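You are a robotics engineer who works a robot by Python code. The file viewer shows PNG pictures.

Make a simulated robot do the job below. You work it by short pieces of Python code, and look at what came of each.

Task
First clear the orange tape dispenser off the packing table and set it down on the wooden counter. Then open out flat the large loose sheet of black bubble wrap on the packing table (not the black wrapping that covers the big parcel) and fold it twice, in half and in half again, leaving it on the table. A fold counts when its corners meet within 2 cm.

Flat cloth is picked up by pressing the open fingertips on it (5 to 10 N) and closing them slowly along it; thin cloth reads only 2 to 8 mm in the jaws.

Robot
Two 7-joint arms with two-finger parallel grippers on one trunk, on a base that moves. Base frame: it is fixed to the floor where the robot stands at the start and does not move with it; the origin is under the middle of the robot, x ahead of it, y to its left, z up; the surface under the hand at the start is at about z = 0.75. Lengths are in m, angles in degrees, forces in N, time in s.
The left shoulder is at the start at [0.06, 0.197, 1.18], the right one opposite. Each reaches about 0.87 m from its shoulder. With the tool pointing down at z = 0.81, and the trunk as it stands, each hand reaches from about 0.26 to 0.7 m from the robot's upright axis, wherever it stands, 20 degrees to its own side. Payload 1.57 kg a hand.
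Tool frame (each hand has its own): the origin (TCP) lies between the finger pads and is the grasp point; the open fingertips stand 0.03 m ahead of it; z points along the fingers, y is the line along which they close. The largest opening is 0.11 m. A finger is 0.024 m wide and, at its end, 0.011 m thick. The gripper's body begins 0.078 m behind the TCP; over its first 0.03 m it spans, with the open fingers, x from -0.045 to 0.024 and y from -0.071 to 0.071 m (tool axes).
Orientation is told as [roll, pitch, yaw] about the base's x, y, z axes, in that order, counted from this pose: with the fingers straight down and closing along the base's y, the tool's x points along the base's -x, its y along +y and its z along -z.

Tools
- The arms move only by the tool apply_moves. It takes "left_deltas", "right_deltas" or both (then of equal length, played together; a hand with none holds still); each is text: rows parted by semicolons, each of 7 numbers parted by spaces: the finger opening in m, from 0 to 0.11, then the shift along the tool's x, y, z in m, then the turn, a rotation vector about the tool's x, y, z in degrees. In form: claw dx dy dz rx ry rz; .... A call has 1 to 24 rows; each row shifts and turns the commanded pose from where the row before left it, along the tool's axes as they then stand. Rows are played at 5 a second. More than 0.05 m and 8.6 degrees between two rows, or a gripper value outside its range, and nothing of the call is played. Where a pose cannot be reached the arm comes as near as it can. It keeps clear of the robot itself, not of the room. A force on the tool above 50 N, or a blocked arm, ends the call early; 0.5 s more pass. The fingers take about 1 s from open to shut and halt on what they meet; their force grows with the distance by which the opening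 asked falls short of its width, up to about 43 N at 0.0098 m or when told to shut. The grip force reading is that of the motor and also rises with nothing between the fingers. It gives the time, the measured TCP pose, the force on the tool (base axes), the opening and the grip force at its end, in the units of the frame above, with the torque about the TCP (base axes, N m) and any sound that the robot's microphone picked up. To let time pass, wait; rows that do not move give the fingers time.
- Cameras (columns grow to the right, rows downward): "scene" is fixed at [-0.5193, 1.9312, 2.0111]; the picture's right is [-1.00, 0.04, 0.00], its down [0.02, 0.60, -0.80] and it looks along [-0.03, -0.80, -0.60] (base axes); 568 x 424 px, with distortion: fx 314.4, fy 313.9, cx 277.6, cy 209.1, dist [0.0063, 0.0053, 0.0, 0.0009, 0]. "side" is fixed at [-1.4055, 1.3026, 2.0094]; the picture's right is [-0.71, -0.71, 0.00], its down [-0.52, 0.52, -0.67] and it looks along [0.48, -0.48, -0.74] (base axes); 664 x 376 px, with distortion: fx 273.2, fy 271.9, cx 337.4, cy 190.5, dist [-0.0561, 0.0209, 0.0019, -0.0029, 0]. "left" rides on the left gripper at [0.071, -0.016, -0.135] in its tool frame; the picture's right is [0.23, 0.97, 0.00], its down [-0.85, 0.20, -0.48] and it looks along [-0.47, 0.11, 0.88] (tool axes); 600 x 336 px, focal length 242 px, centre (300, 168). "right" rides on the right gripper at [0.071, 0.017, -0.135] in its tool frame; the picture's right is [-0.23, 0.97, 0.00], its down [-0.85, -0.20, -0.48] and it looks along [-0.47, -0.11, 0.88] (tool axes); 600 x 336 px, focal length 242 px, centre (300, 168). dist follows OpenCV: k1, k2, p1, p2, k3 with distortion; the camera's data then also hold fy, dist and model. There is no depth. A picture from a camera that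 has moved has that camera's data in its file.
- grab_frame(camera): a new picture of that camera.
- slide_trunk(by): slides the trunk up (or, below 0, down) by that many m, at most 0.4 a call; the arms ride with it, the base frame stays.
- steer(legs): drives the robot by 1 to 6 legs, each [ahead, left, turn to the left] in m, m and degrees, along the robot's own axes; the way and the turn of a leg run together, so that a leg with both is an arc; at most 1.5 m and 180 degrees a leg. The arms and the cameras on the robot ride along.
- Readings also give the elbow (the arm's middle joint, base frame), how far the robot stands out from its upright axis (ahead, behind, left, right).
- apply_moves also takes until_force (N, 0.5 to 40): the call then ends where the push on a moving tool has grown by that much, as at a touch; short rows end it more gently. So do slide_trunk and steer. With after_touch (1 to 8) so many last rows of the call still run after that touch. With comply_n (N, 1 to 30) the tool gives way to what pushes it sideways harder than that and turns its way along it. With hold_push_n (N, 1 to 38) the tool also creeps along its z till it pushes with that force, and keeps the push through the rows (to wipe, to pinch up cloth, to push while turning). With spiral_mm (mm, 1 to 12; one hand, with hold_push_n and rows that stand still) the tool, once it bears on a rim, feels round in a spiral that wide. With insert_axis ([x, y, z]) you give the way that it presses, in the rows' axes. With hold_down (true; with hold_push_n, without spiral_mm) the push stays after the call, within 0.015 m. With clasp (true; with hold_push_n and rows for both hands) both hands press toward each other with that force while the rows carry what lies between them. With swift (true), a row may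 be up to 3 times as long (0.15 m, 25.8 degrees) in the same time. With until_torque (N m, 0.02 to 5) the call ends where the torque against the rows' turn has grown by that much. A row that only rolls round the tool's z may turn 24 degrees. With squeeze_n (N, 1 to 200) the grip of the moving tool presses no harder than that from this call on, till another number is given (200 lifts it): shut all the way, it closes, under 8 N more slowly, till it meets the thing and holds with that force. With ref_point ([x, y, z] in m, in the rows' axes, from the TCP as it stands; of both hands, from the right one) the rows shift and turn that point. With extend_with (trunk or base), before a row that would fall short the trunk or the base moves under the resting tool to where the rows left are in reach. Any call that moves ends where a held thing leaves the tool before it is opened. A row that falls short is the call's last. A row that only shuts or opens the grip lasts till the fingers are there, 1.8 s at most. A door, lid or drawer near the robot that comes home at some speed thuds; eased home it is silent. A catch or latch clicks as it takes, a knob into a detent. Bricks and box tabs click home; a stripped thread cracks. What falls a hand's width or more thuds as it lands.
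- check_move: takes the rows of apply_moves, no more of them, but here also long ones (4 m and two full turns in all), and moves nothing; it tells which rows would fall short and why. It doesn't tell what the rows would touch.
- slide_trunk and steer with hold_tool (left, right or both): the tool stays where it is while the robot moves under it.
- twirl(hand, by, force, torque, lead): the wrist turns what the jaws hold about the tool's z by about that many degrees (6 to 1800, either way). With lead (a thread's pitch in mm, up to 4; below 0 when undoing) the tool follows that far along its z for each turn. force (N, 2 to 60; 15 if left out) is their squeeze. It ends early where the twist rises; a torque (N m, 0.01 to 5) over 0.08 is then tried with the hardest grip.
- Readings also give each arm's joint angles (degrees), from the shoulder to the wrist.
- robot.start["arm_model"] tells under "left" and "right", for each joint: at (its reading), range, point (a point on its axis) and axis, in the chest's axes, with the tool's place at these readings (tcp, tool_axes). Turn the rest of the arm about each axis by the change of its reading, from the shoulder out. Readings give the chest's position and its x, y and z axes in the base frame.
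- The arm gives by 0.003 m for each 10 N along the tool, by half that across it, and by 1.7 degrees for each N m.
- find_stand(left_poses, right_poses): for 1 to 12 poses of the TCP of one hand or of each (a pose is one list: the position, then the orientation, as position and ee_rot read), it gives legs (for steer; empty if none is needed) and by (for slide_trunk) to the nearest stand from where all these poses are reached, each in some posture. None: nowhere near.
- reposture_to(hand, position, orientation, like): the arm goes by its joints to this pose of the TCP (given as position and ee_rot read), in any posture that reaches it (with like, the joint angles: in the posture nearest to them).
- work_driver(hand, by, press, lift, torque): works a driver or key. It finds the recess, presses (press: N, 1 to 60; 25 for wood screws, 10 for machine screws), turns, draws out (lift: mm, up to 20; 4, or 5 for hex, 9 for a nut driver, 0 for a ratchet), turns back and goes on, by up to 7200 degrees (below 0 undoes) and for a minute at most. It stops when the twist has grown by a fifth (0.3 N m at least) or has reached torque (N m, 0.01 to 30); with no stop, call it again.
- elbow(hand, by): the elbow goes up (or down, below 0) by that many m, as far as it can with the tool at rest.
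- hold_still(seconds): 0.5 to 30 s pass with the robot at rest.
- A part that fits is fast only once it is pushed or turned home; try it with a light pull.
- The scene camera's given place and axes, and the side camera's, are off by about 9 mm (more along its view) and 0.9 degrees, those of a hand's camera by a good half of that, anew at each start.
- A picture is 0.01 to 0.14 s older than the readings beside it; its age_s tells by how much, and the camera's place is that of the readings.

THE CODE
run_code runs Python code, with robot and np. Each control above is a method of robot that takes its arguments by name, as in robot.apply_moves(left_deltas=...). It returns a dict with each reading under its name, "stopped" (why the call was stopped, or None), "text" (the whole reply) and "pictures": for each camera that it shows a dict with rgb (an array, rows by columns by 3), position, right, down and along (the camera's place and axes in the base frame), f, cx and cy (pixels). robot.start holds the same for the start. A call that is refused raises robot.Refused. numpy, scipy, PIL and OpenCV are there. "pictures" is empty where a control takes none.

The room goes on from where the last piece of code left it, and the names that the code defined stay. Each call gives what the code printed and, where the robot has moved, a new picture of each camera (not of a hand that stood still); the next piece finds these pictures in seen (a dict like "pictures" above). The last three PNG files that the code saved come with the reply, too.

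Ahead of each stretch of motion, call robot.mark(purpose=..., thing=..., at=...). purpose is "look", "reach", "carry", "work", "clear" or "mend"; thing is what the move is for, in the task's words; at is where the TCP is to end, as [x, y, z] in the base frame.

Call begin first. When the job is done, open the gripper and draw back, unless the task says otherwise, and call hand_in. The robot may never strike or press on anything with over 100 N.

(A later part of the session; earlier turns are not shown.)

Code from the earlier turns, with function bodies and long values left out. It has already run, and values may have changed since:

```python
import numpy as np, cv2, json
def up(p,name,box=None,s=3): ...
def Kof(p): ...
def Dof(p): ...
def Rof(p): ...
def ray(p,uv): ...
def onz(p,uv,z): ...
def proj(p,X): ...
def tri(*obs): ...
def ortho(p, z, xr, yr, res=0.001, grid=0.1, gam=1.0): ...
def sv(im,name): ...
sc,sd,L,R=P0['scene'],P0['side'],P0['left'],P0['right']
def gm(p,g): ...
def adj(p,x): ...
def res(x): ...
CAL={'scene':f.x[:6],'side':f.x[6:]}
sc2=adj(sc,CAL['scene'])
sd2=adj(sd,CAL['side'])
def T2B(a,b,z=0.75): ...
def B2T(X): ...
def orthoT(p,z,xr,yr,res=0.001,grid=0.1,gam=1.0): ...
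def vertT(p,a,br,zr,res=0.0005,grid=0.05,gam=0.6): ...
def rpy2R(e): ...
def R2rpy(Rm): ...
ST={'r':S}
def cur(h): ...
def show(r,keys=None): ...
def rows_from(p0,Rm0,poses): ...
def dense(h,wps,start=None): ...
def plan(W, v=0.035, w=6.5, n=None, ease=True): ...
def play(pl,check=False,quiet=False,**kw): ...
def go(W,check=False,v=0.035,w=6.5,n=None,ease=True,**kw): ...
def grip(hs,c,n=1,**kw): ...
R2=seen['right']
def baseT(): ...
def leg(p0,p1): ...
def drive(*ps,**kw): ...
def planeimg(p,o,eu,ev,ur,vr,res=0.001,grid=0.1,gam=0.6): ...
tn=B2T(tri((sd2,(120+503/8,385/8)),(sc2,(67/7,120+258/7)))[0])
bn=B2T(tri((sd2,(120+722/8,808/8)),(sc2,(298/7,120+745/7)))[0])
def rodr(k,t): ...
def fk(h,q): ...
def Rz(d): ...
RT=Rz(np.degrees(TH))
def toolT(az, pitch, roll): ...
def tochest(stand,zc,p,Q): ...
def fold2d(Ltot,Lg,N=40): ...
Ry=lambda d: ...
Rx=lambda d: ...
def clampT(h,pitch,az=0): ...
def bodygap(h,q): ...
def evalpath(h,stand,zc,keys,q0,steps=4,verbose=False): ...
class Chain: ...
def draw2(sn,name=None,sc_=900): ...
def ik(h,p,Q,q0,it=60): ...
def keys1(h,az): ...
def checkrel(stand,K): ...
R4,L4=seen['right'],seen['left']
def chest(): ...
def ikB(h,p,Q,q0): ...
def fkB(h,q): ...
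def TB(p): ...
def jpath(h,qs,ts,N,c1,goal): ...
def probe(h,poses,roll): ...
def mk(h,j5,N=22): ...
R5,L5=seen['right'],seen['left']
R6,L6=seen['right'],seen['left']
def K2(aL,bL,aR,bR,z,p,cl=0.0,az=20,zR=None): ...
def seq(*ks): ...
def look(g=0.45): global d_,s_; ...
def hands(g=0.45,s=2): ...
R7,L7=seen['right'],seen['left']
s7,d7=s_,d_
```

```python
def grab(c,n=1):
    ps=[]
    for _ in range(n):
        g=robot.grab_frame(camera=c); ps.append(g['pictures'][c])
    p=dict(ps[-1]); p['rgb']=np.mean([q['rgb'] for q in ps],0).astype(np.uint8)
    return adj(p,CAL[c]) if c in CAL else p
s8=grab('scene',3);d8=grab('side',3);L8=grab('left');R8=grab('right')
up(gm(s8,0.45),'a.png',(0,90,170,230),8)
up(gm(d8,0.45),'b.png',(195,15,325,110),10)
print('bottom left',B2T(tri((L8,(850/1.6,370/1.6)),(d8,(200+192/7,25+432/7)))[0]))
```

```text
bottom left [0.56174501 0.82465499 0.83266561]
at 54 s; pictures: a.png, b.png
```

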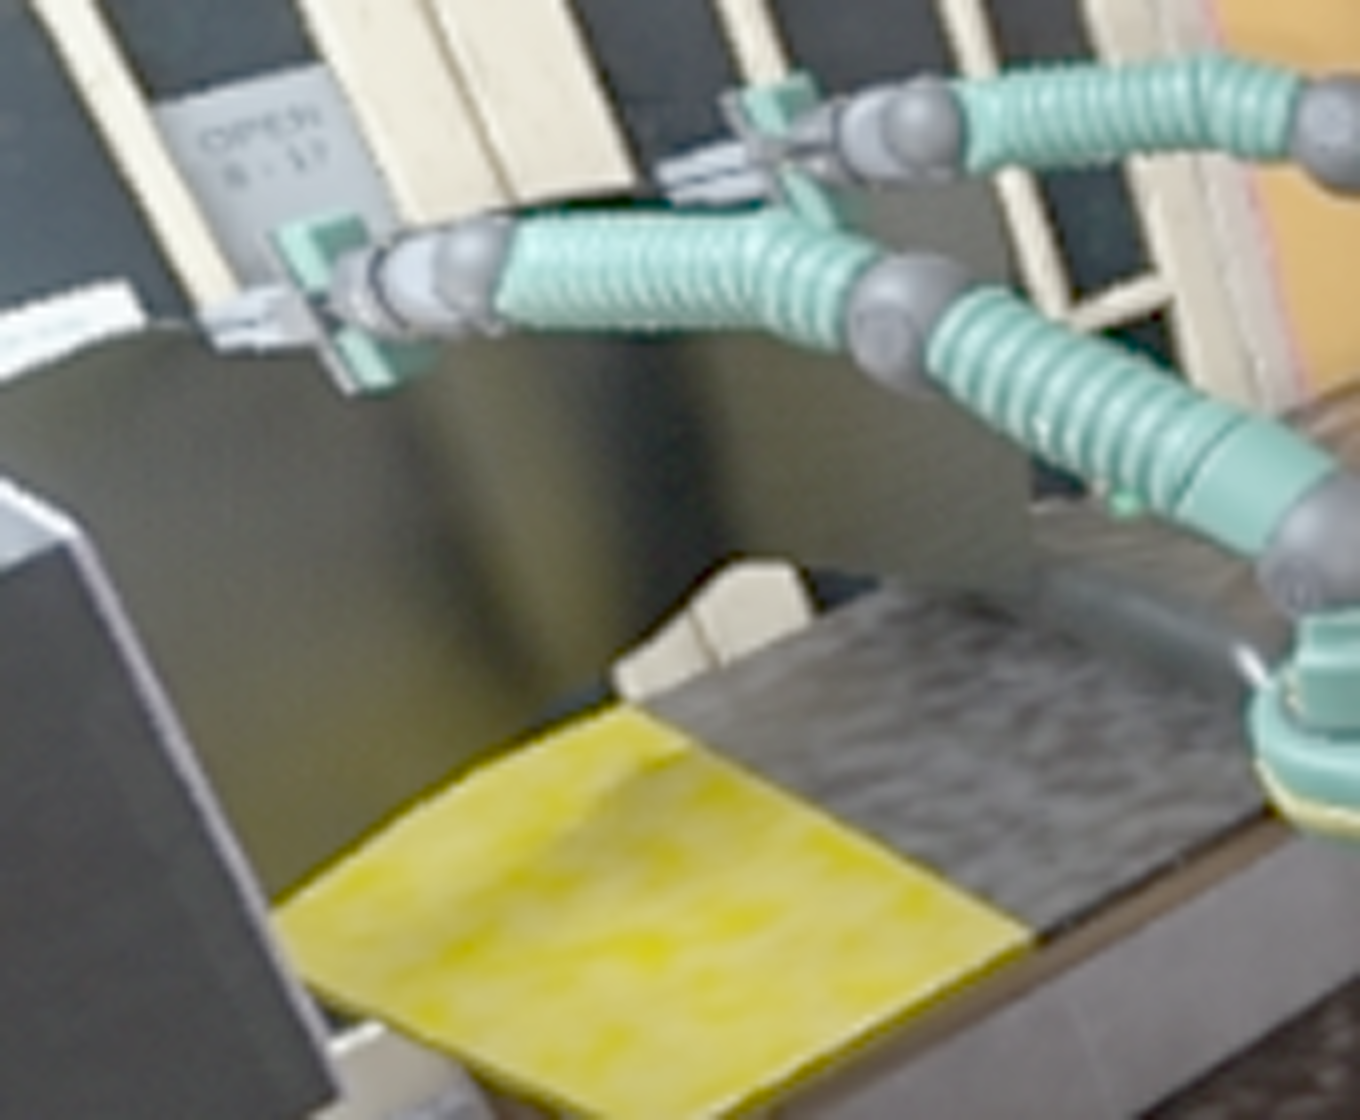

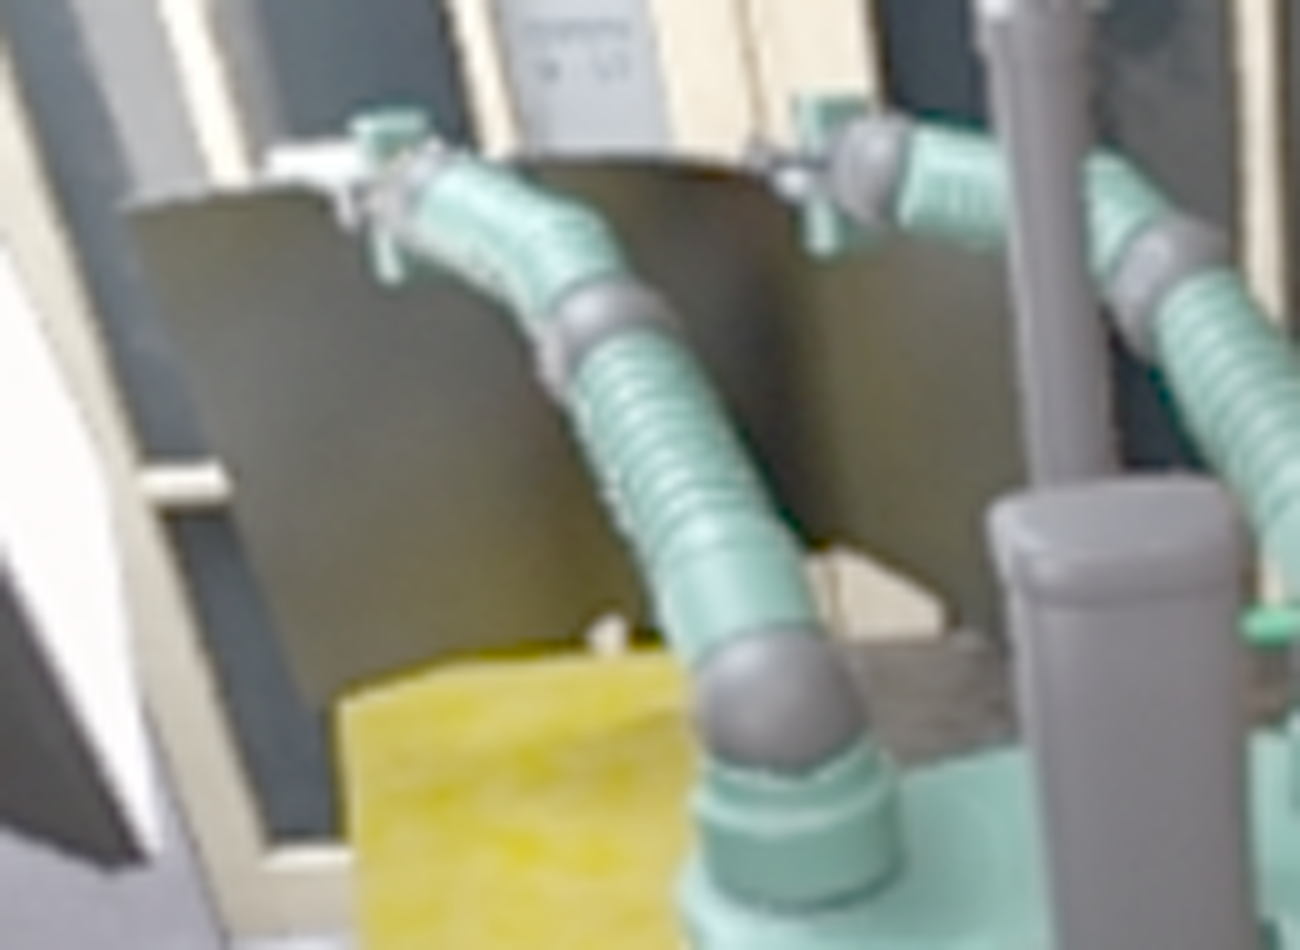

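```python
print('kink R',[np.round(v,3) for v in (B2T(tri((R8,(117,175)),(s8,(745/8,90+562/8)))[0]),B2T(tri((R8,(117,175)),(d8,(195+84,15+54.7)))[0]))])
print('kink L',np.round(B2T(tri((L8,(575,153)),(d8,(195+44,15+66)))[0]),3))
for z in(0.81,0.83): print(z,'right corner',np.round(B2T(onz(s8,(1035/8,90+590/8),z)),3),[np.round(B2T(onz(R8,u,z))[:2],3).tolist() for u in((15,0),(64,60),(85,122),(117,175),(70,245),(20,305))])
print('top left ray',[np.round(B2T(onz(d8,(195+12,15+20.7),z)),3) for z in(1.24,1.27)])
ims=[]
for z in(0.79,0.81,0.83):
    ims.append(np.hstack([orthoT(p,z,(0.17,0.57),(-0.05,0.22),0.001,0.05,0.6) for p in (R4,L4,R,R2)]))
sv(np.vstack(ims),'a.png')
```

```text
kink R [array([0.697, 0.354, 0.889]), array([0.692, 0.348, 0.892])]
kink L [0.62  0.712 0.846]
0.81 right corner [0.582 0.169 0.81 ] [[0.68, 0.649], [0.719, 0.565], [0.72, 0.455], [0.744, 0.349], [0.64, 0.255], [0.567, 0.203]]
0.83 right corner [0.547 0.187 0.83 ] [[0.67, 0.637], [0.708, 0.557], [0.708, 0.451], [0.731, 0.349], [0.631, 0.259], [0.562, 0.209]]
top left ray [array([0.656, 0.882, 1.24 ]), array([0.556, 0.856, 1.27 ])]
at 54 s; pictures: a.png
```

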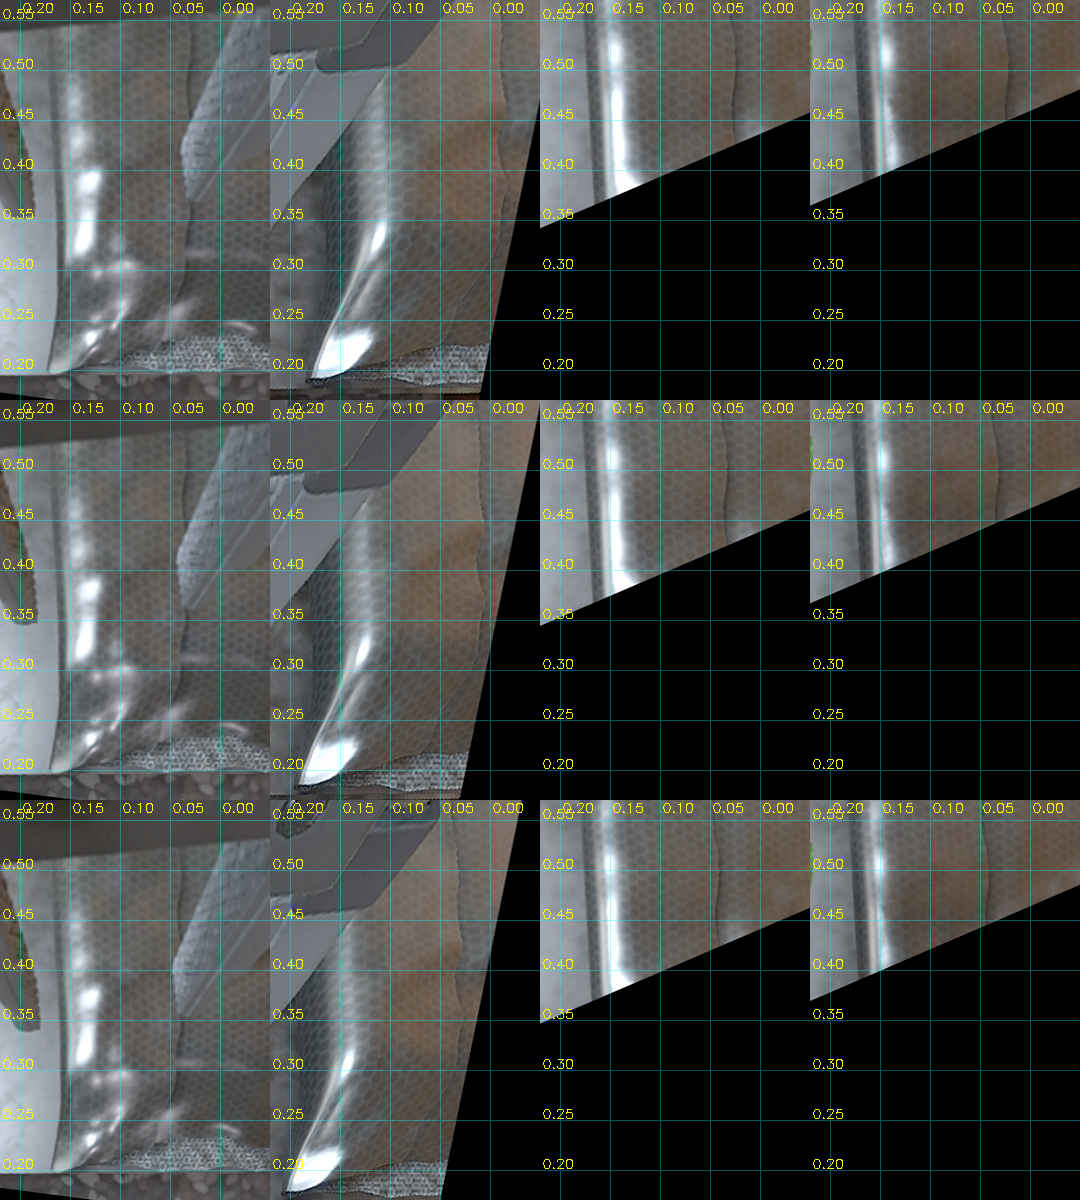

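```python
bf=tri((L5,(133,90)),(L6,(117,94)),(sd2,(120+690/8,510/8)));print('bottom far',B2T(bf[0]),bf[1])
b2=tri((L4,(499,241)),(sd2,(120+722/8,808/8)),(sc2,(298/7,120+745/7)));print('bottom near',B2T(b2[0]),b2[1])
n=np.cross(B2T(bf[0])-bn,tn-bn);n/=np.linalg.norm(n);print(n)
for a,z in((0.25,0.9),(0.35,0.9),(0.45,0.9),(0.55,0.9),(0.2,1.2),(0.35,1.2),(0.55,1.2)): print(a,z,'face at b',round(bn[1]-(n[0]*(a-bn[0])+n[2]*(z-bn[2]))/n[1],3))
print('table left edge',[np.round(B2T(onz(L7,u,0.752))[:2],3).tolist() for u in((470,180),(545,246),(599,299))],[np.round(B2T(onz(L8,u,0.752))[:2],3).tolist() for u in((545,209),(599,258))])
sv(orthoT(s8,0.752,(0.1,0.95),(0.0,1.0),0.001,0.05,0.6),'a.png')
```

```text
bottom far [0.68085381 0.96808884 1.00629715] [0.005553956377945746, 0.004027284024884502, 0.002603286465743826]
bottom near [0.2565786 0.913826  0.868337 ] [0.003765011096149675, 0.001571568086363801, 0.0036389665299857675]
[ 0.11541861 -0.99286255  0.03004171]
0.25 0.9 face at b 0.915
0.35 0.9 face at b 0.926
0.45 0.9 face at b 0.938
0.55 0.9 face at b 0.95
0.2 1.2 face at b 0.918
0.35 1.2 face at b 0.935
0.55 1.2 face at b 0.959
table left edge [[0.546, 0.824], [0.412, 0.8], [0.342, 0.793]] [[0.6, 0.83], [0.507, 0.82]]
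at 54 s; pictures: a.png
```

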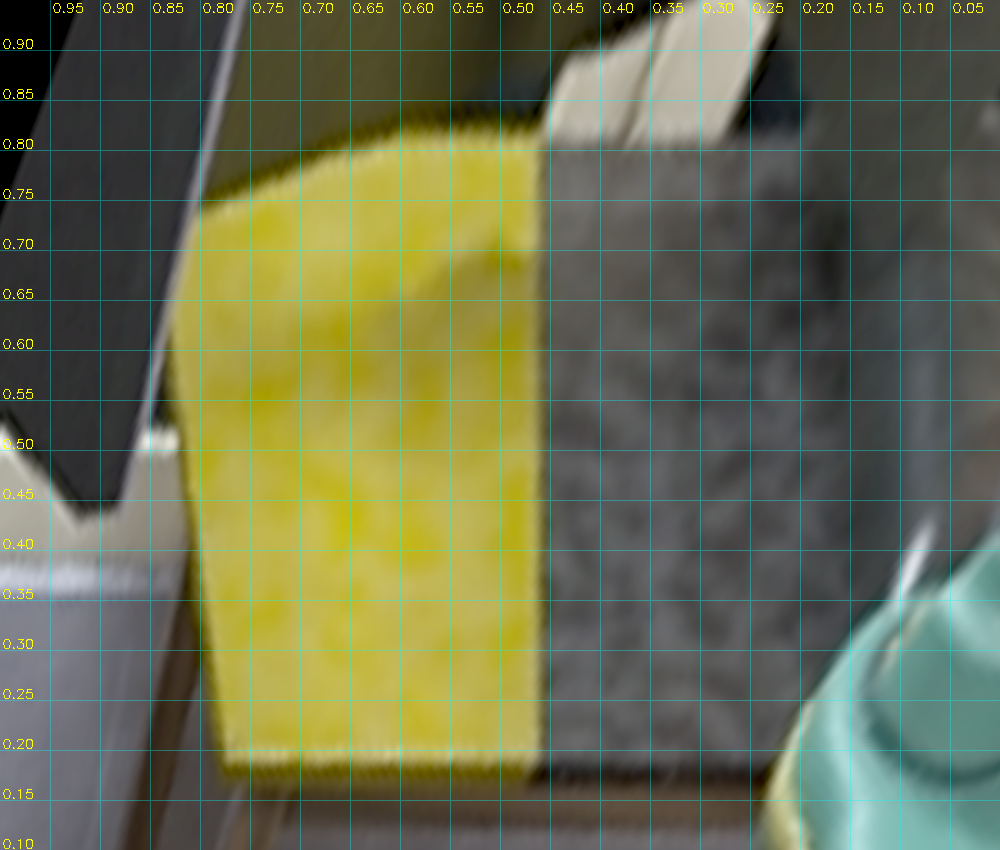

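```python
robot.mark(purpose='work',thing='large loose sheet of black bubble wrap',at=T2B(0.155,0.715,0.775).tolist())
W=seq(K2(0.54,0.715,0.545,0.383,1.20,18),K2(0.48,0.72,0.485,0.388,1.135,22),K2(0.39,0.71,0.395,0.378,1.07,26),K2(0.31,0.70,0.315,0.368,1.0,28))
c=go(W,check=True,v=0.026)
if 'every' in c['text']: r=go(W,v=0.026)
```

```text
18 every row is in reach
t 59.2 stopped: None base [-0.1137, 0.275, -30.5] chest z 1.1805
  left T [0.3071 0.6985 0.9994] rpy [-63.2, -9.2, 71.1] F [-0.8, -0.7, 0.7] open 0.0039 gf 26.3 q [79.4, 69.6, 61.1, 109.3, 10.8, -32.9, 10.3]
  right T [0.316  0.3684 1.0005] rpy [63.7, 9.2, -108.6] F [-0.3, -0.3, -0.4] open 0.0036 gf 27.1 q [-13.0, 55.3, 37.6, 104.6, 36.6, -54.9, 55.7]
   left joints allow a turn about the tool's z of: [320.0, -200.0] | right joints allow a turn about the tool's z of: [180.0, -60.0]
at 59 s; pictures: scene, right, left, side
```

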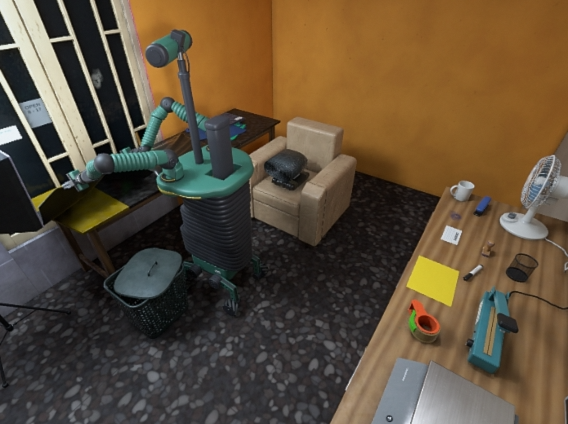

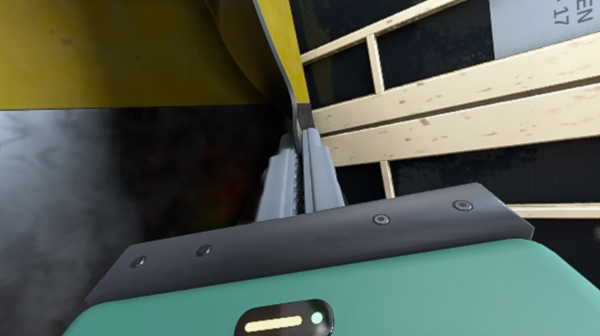

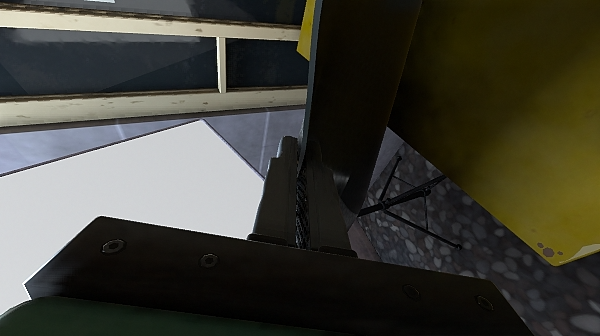

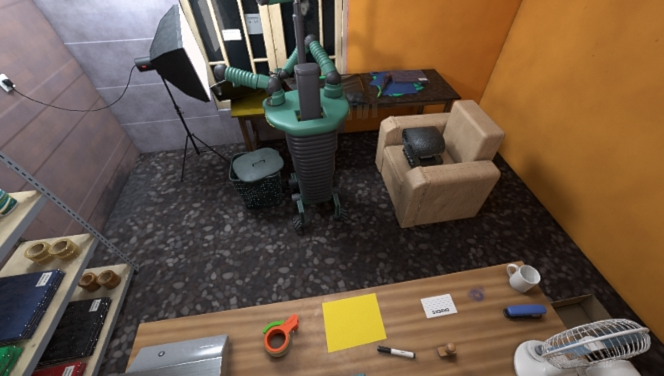

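```python
look();hands(0.4,1.6)
```

```text
at 59 s; pictures: a.png, b.png
```

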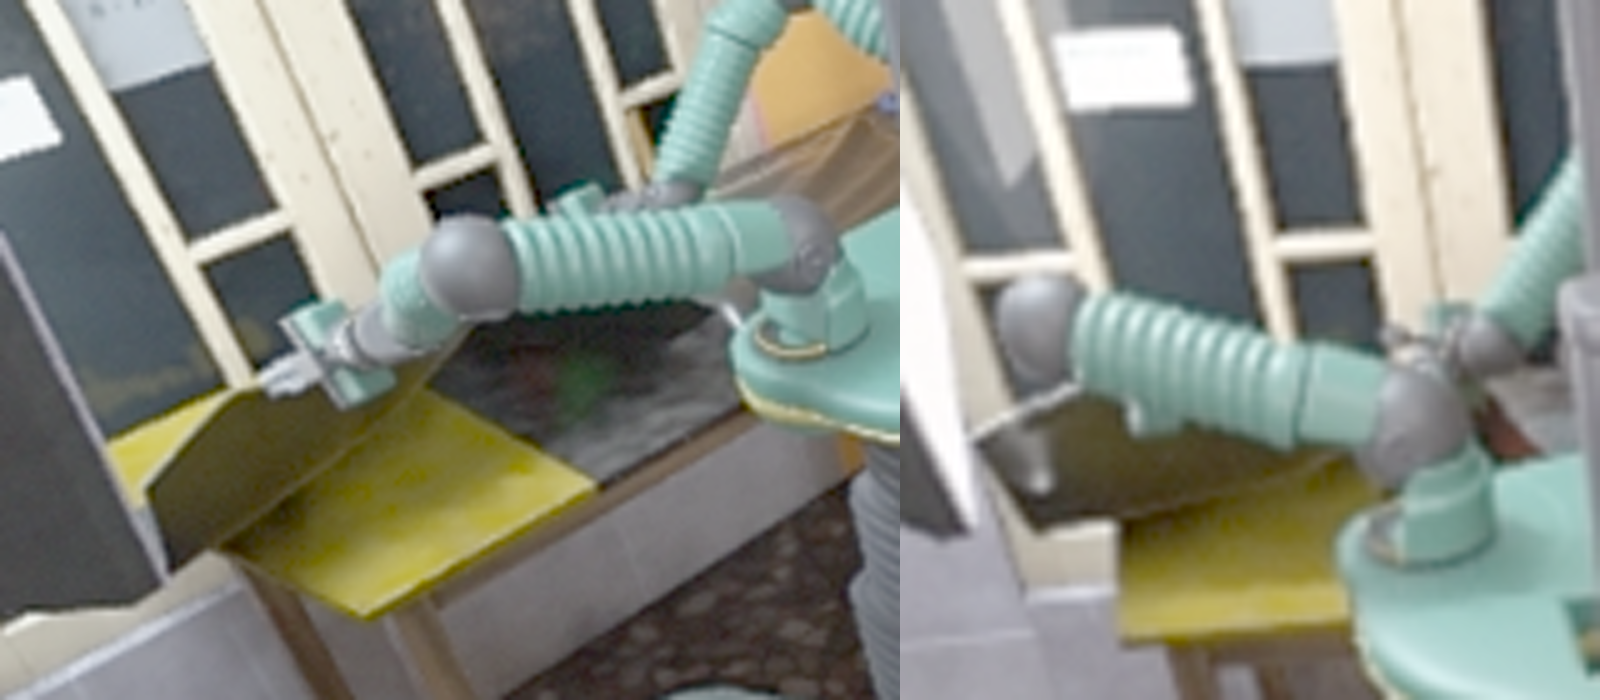

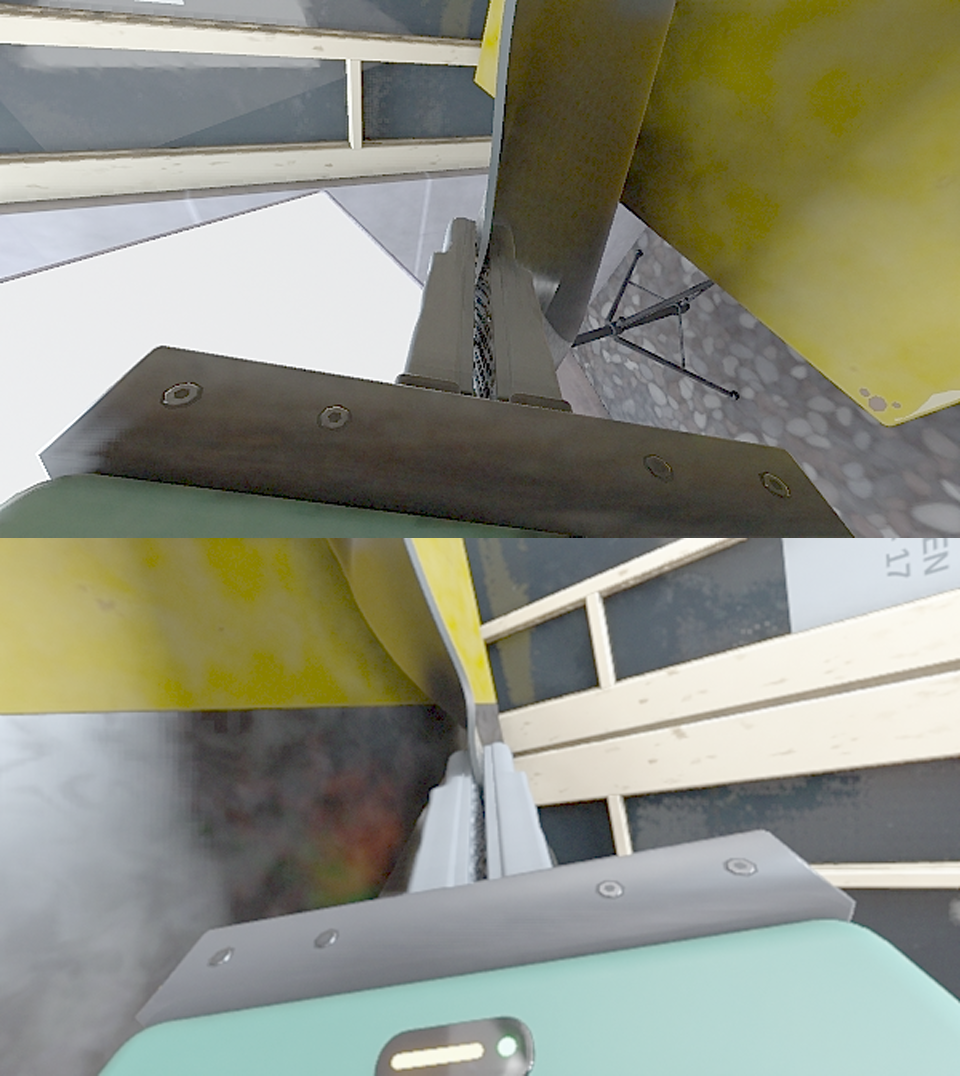

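```python
print('front left corner',np.round(B2T(tri((s_,(10+148/5,110+490/5)),(d_,(200+75/7,25+440/7)))[0]),3),'elbow',np.round(B2T(ST['r']['left_elbow']),2))
W=seq(K2(0.225,0.70,0.23,0.368,0.89,28),K2(0.17,0.71,0.175,0.378,0.81,26),K2(0.152,0.718,0.158,0.386,0.775,24))
c=go(W,check=True,v=0.024)
if 'every' in c['text']: r=go(W,v=0.024)
```

```text
front left corner [0.269 0.879 0.973] elbow [-0.16  0.65  1.27]
14 every row is in reach
t 63.1 stopped: None base [-0.1137, 0.275, -30.5] chest z 1.1786
  left T [0.1516 0.717  0.7755] rpy [-67.2, -7.8, 72.3] F [-0.1, 0.2, 0.2] open 0.0039 gf 27.2 q [109.0, 110.1, 48.8, 102.6, -48.3, -25.9, 18.8]
  right T [0.1559 0.3876 0.7757] rpy [67.1, 8.2, -108.4] F [0.1, 0.3, -0.2] open 0.0036 gf 26.5 q [-26.3, 97.9, 40.0, 94.0, 17.1, -88.8, 62.3]
   left joints allow a turn about the tool's z of: [310.0, -120.0] | right joints allow a turn about the tool's z of: [70.0, 0.0]
at 64 s; pictures: scene, right, left, side
```

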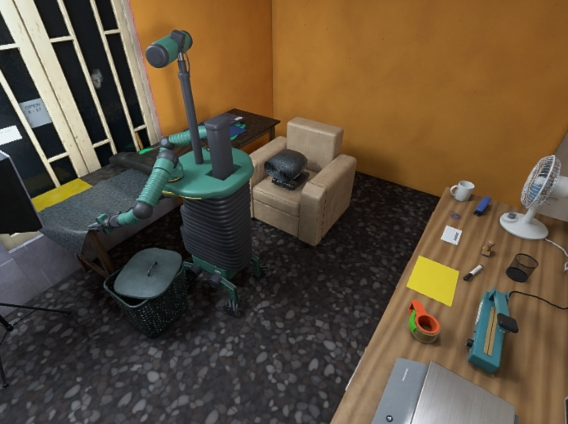

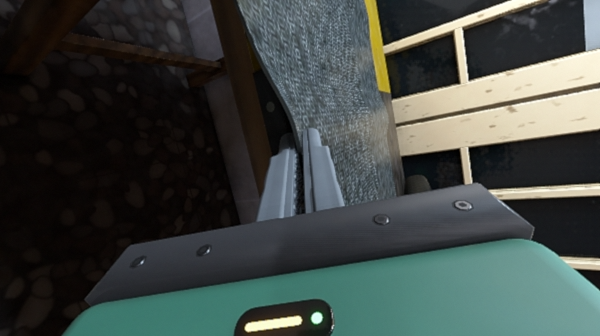

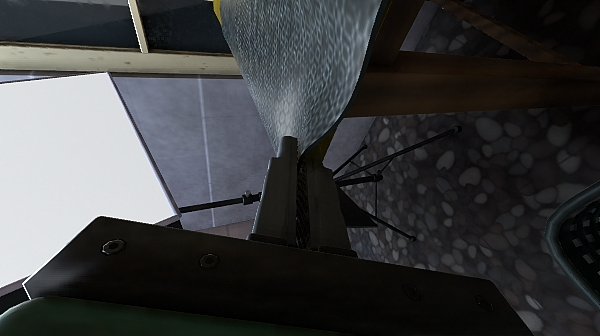

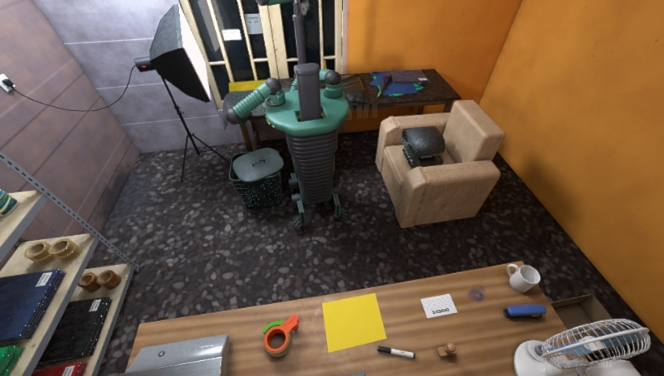

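```python
look(0.55);hands(0.5,1.6)
sv(orthoT(s_,0.755,(0.05,0.9),(0.0,1.0),0.001,0.05,0.6),'c.png')
```

```text
at 64 s; pictures: a.png, b.png, c.png
```

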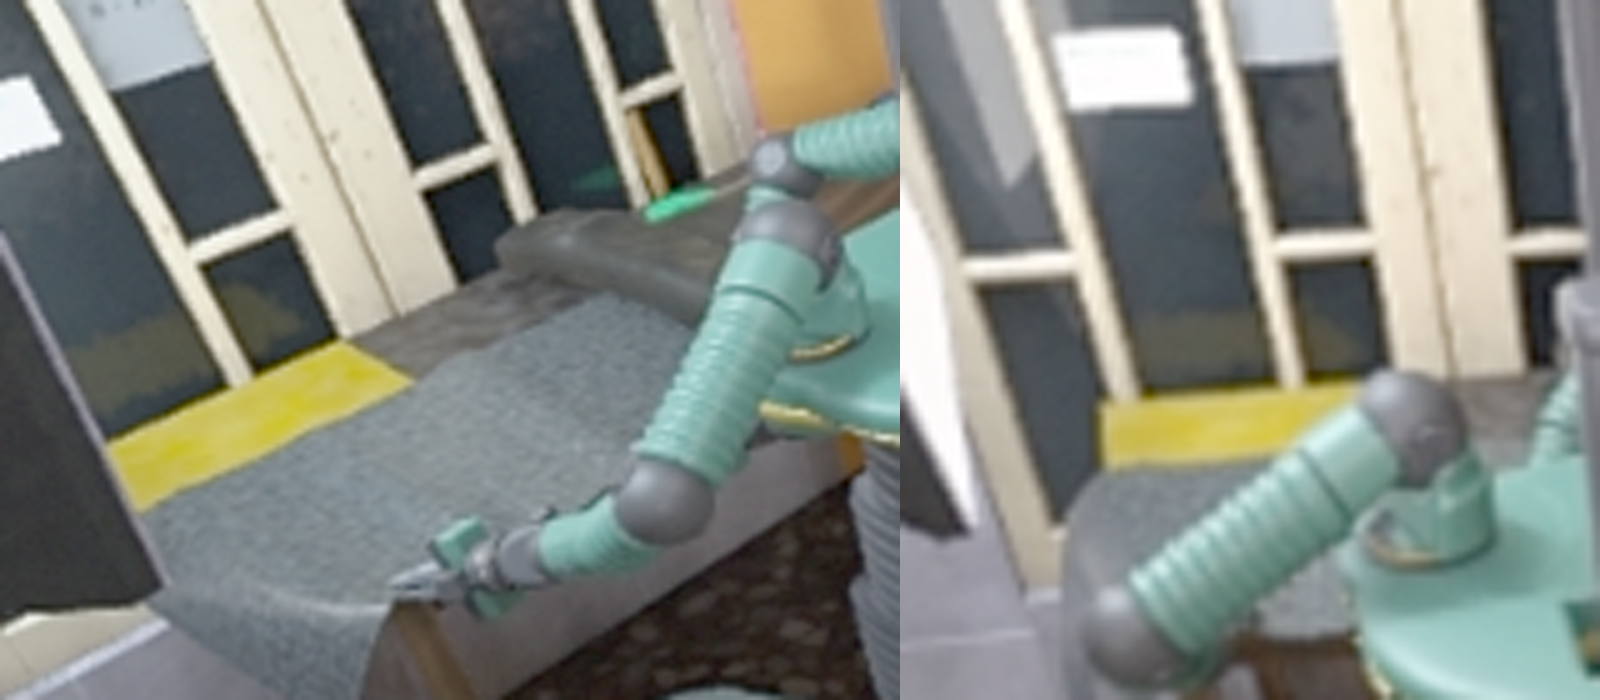

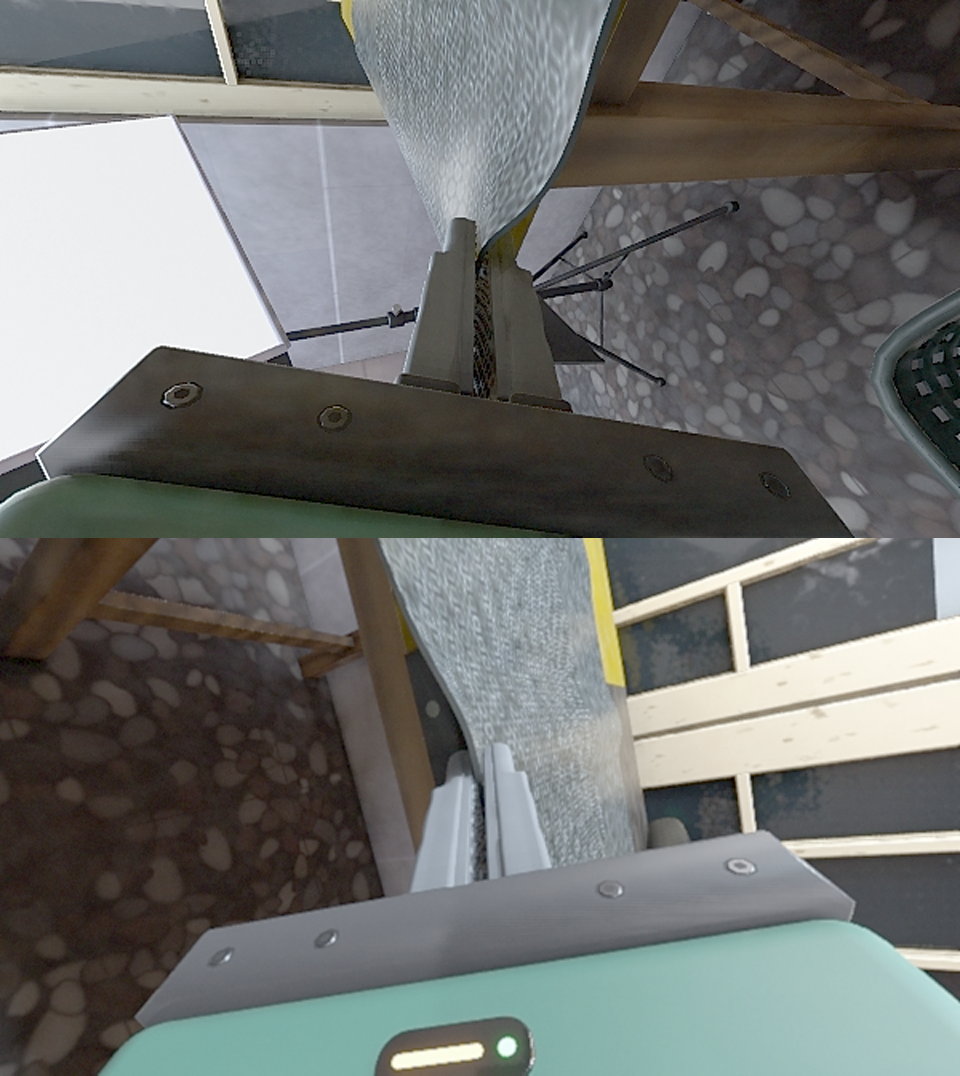

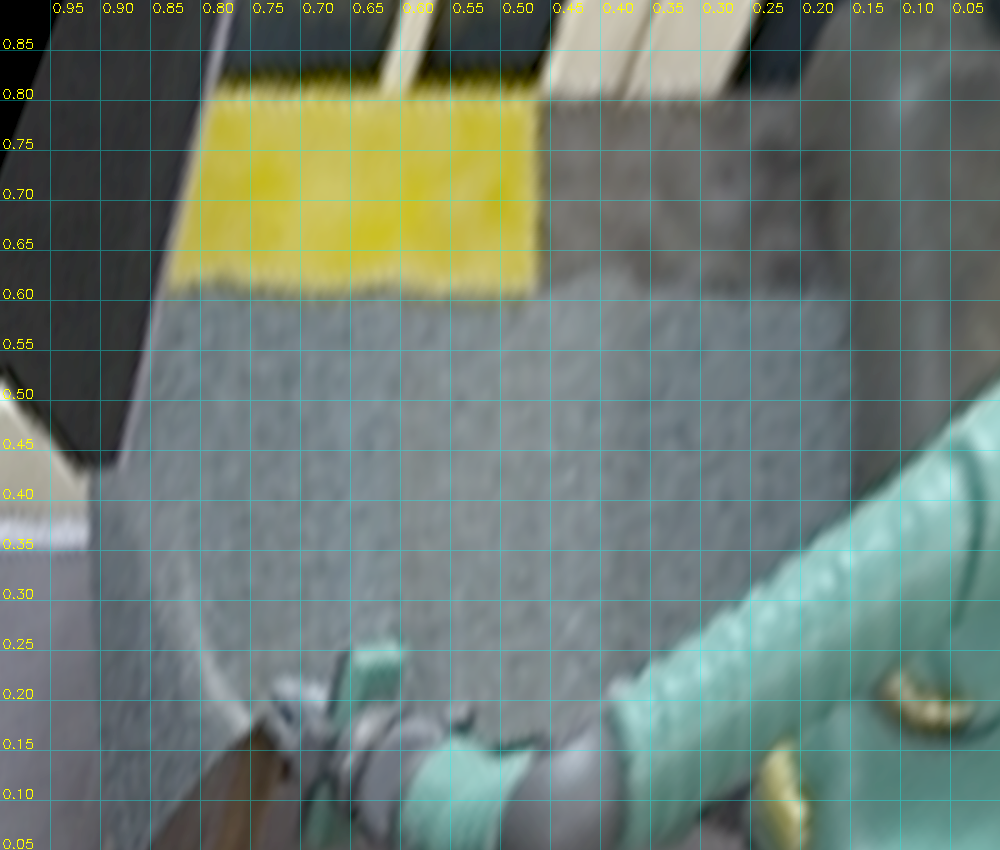

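```python
def P(h,a,b,z,p,az,cl): return (T2B(a,b,z),RT@clampT(h,p,az),cl)
for pr,azr,ab in((40,5,0.125),(50,5,0.13),(50,-10,0.13),(35,15,0.12),(55,0,0.135)):
    W={'left':[P('left',0.150,0.718,0.762,24,20,0.045),P('left',0.11,0.715,0.78,28,20,0.045),P('left',0.115,0.75,0.785,35,20,0.045)],
       'right':[P('right',0.154,0.386,0.762,24,20,0.045),P('right',0.118,0.37,0.785,30,18,0.045),P('right',ab,0.19,0.795,pr,azr,0.045)]}
    print(pr,azr,end=' ');go(W,check=True,v=0.03)
ims=[]
for mu in(0.4,1.0):
    c=Chain(Ltot=0.455,mu=mu,a0=0.155);sn=[]
    c.run([(0.155,0.755,0),(0.16,0.78,30),(0.18,0.95,45),(0.16,1.12,50),(0.12,1.21,50),(0.11,1.21,50),(0.15,1.14,50),(0.26,1.08,45),(0.36,1.0,40),(0.38,0.92,30),(0.32,0.85,25),(0.22,0.80,30),(0.16,0.785,55)],snap=sn);c.rest(snap=sn)
    print(mu,[np.round(x[-1],3).tolist() for x in sn],c.x[0]);ims.append(draw2(sn))
sv(np.hstack(ims),'a.png')
```

```text
40 5 10 right hand would fall short: row 5, 6 (row 5: the arm would meet the robot's body; short by 0.018 m and 2.0 degrees; another posture of the arm reaches the last pose; with extend_with the robot looks for a place from which the rows are in reach)
50 5 10 every row is in reach
50 -10 10 every row is in reach
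35 15 10 right hand would fall short: row 5, 6 (row 5: the arm would meet the robot's body; short by 0.021 m and 1.0 degrees; another posture of the arm reaches the last pose; with extend_with the robot looks for a place from which the rows are in reach)
55 0 10 every row is in reach
0.4 [[0.61, 0.75], [0.541, 0.75], [0.354, 0.75], [0.17, 0.761], [0.113, 0.76], [0.176, 0.69], [0.164, 0.684], [0.142, 0.706], [0.142, 0.706], [0.142, 0.706], [0.142, 0.706], [0.141, 0.706], [0.141, 0.707]] [0.14095285 0.7528208 ]
1.0 [[0.61, 0.75], [0.554, 0.75], [0.373, 0.75], [0.165, 0.76], [0.106, 0.761], [0.18, 0.69], [0.164, 0.684], [0.142, 0.706], [0.141, 0.707], [0.141, 0.706], [0.141, 0.706], [0.141, 0.706], [0.141, 0.707]] [0.1436147  0.75281178]
at 64 s; pictures: scene, side, a.png
```

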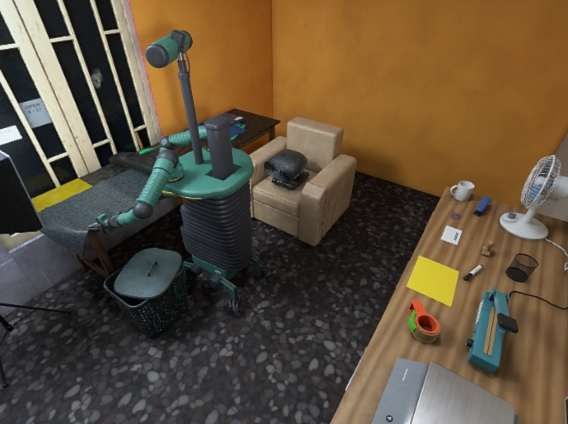

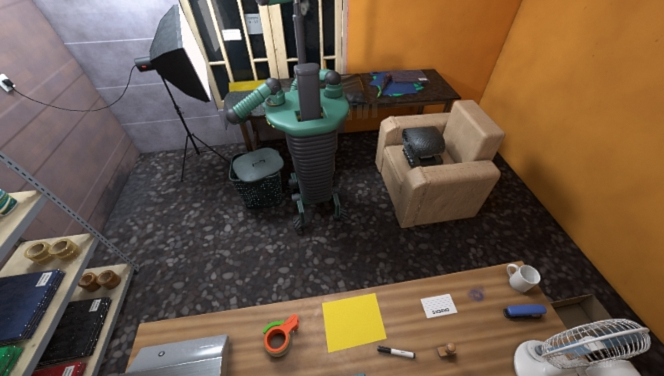

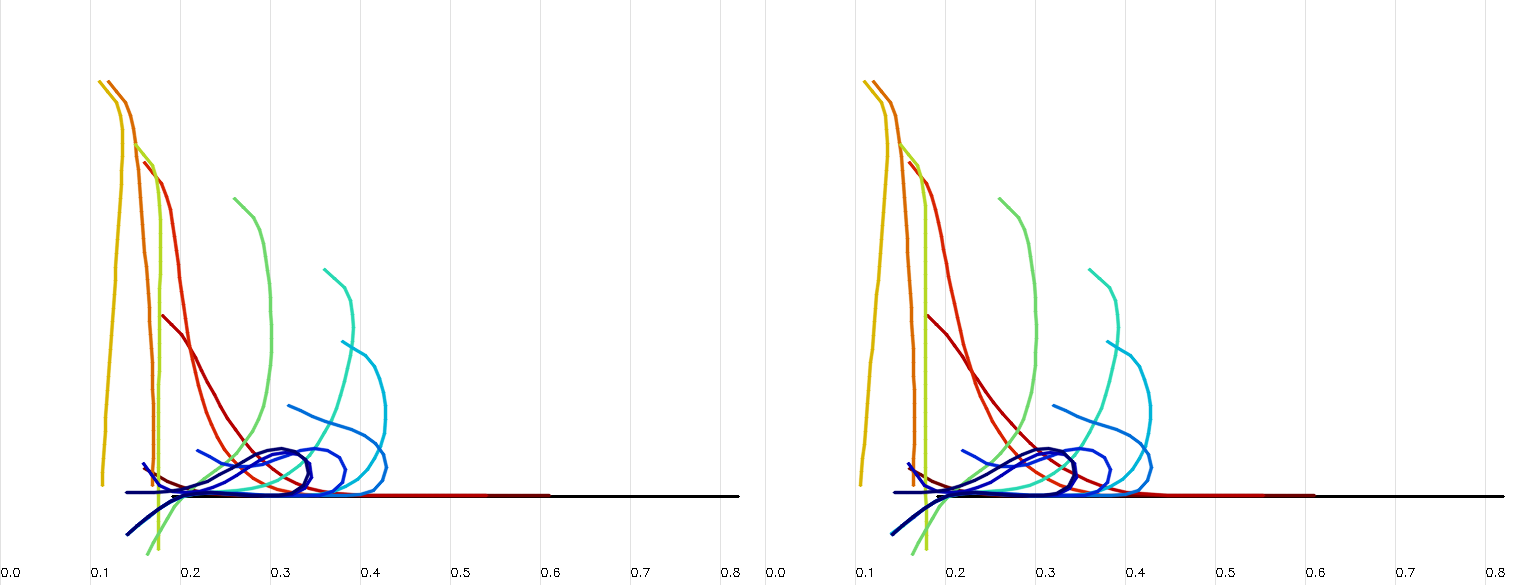

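```python
def checkshift(da,K):
    # as if the base had moved by da along the table's normal, arms riding along
    rows={h:rows_from(*cur(h),[(p-T2B(da,0,0),Q,c) for p,Q,c in k]) for h,k in K.items()}
    print(robot.check_move(**{h+'_deltas':'; '.join(x) for h,x in rows.items()})['text'])
for da in(-0.06,-0.08,-0.10):
  for azr in(5,-5):
    path=[(0.11,0.79,32),(0.16,0.765,32),(0.18,0.95,45),(0.16,1.12,50),(0.11,1.21,50),(0.15,1.17,50),(0.28,1.08,45),(0.38,0.99,35),(0.39,0.92,28),(0.32,0.85,25),(0.22,0.80,30),(0.17,0.785,55)]
    K={'left':[P('left',a,0.76,z,p,20,0.04) for a,z,p in path],'right':[P('right',a,0.185,z,p,azr,0.04) for a,z,p in path]}
    print(da,azr,end=' ');checkshift(da,K)
```

```text
-0.06 5 every row is in reach
-0.06 -5 every row is in reach
-0.08 5 every row is in reach
-0.08 -5 every row is in reach
-0.1 5 every row is in reach
-0.1 -5 every row is in reach
at 64 s; pictures: scene, side
```

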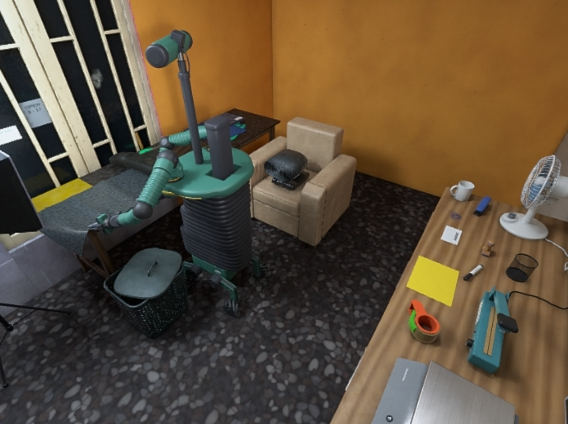

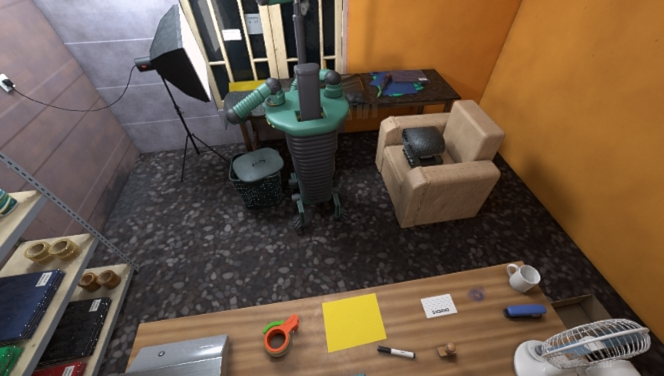

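```python
robot.mark(purpose='clear',thing='large loose sheet of black bubble wrap',at=T2B(0.07,0.717,0.762).tolist())
r=go({'left':[P('left',0.152,0.717,0.760,24,20,0.048)],'right':[P('right',0.155,0.387,0.760,24,20,0.048)]},n=4)
bt=baseT(); r=drive((bt[0]-0.08,bt[1],bt[2]))
```

```text
t 65.0 stopped: None base [-0.1137, 0.275, -30.5] chest z 1.1789
  left T [0.1524 0.7158 0.7603] rpy [-67.6, -7.8, 72.0] F [0.2, 0.3, 0.1] open 0.0477 gf 0.1 q [109.8, 113.6, 49.2, 99.3, -53.1, -23.8, 20.5]
  right T [0.1542 0.3869 0.7597] rpy [67.3, 8.2, -108.0] F [0.2, -0.9, 0.4] open 0.0476 gf 0.1 q [-26.4, 100.9, 39.9, 91.2, 15.0, -88.4, 62.1]
   left joints allow a turn about the tool's z of: [310.0, -110.0] | right joints allow a turn about the tool's z of: [60.0, 0.0]
legs [[-0.0796, 0.0082, 0.0]]
t 67.3 stopped: None base [-0.1825, 0.3164, -30.7] chest z 1.1798
  left T [0.074  0.7165 0.7599] rpy [-67.5, -8.0, 71.9] F [0.0, -0.8, -0.7] open 0.0477 gf 0.0 q [109.8, 113.8, 49.2, 99.0, -53.4, -23.8, 20.4]
  right T [0.0778 0.3866 0.7601] rpy [67.2, 8.0, -108.1] F [0.5, -0.2, -0.4] open 0.0476 gf 0.0 q [-22.2, 105.0, 44.5, 90.7, 9.4, -89.5, 56.3]
baseT [-0.335  0.146  5.7  ]
at 67 s; pictures: scene, right, left, side
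```

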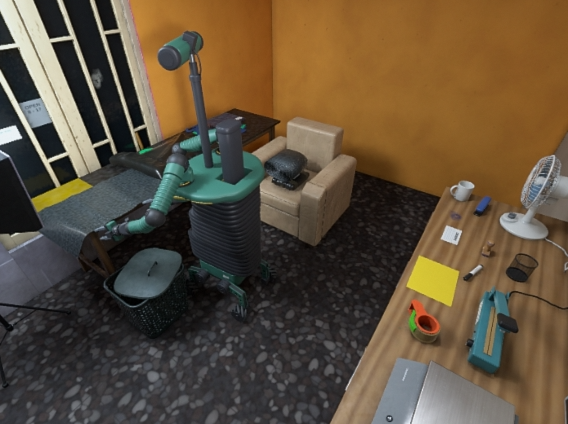

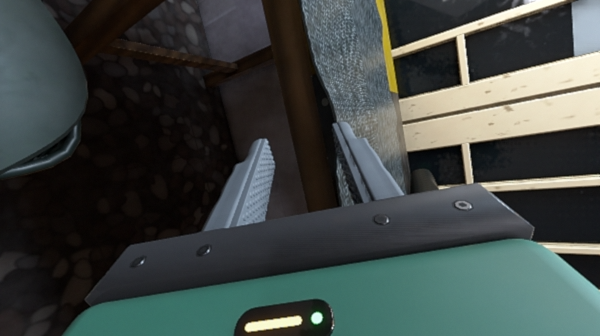

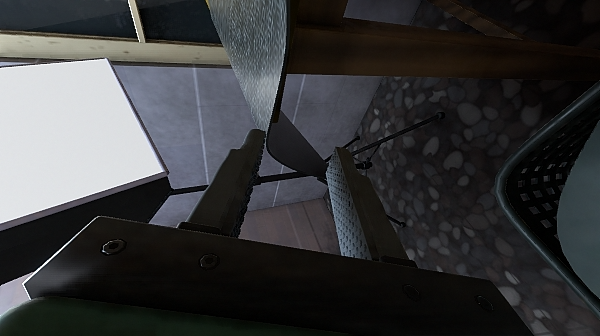

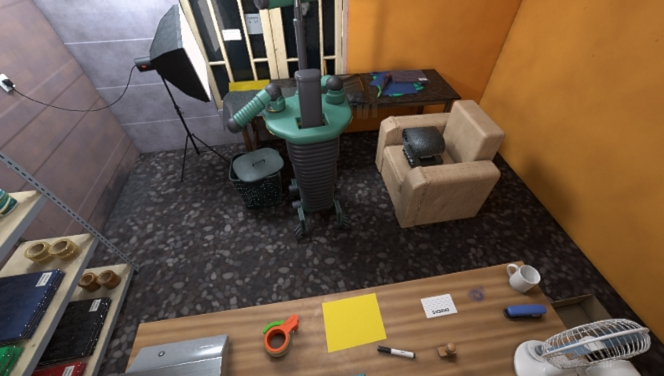

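```python
look(0.55);hands(0.5,1.6)
R9,L9=seen['right'],seen['left'];s9,d9=s_,d_
sv(orthoT(s_,0.755,(0.05,0.9),(0.0,1.0),0.001,0.05,0.6),'c.png')
```

```text
at 67 s; pictures: a.png, b.png, c.png
```

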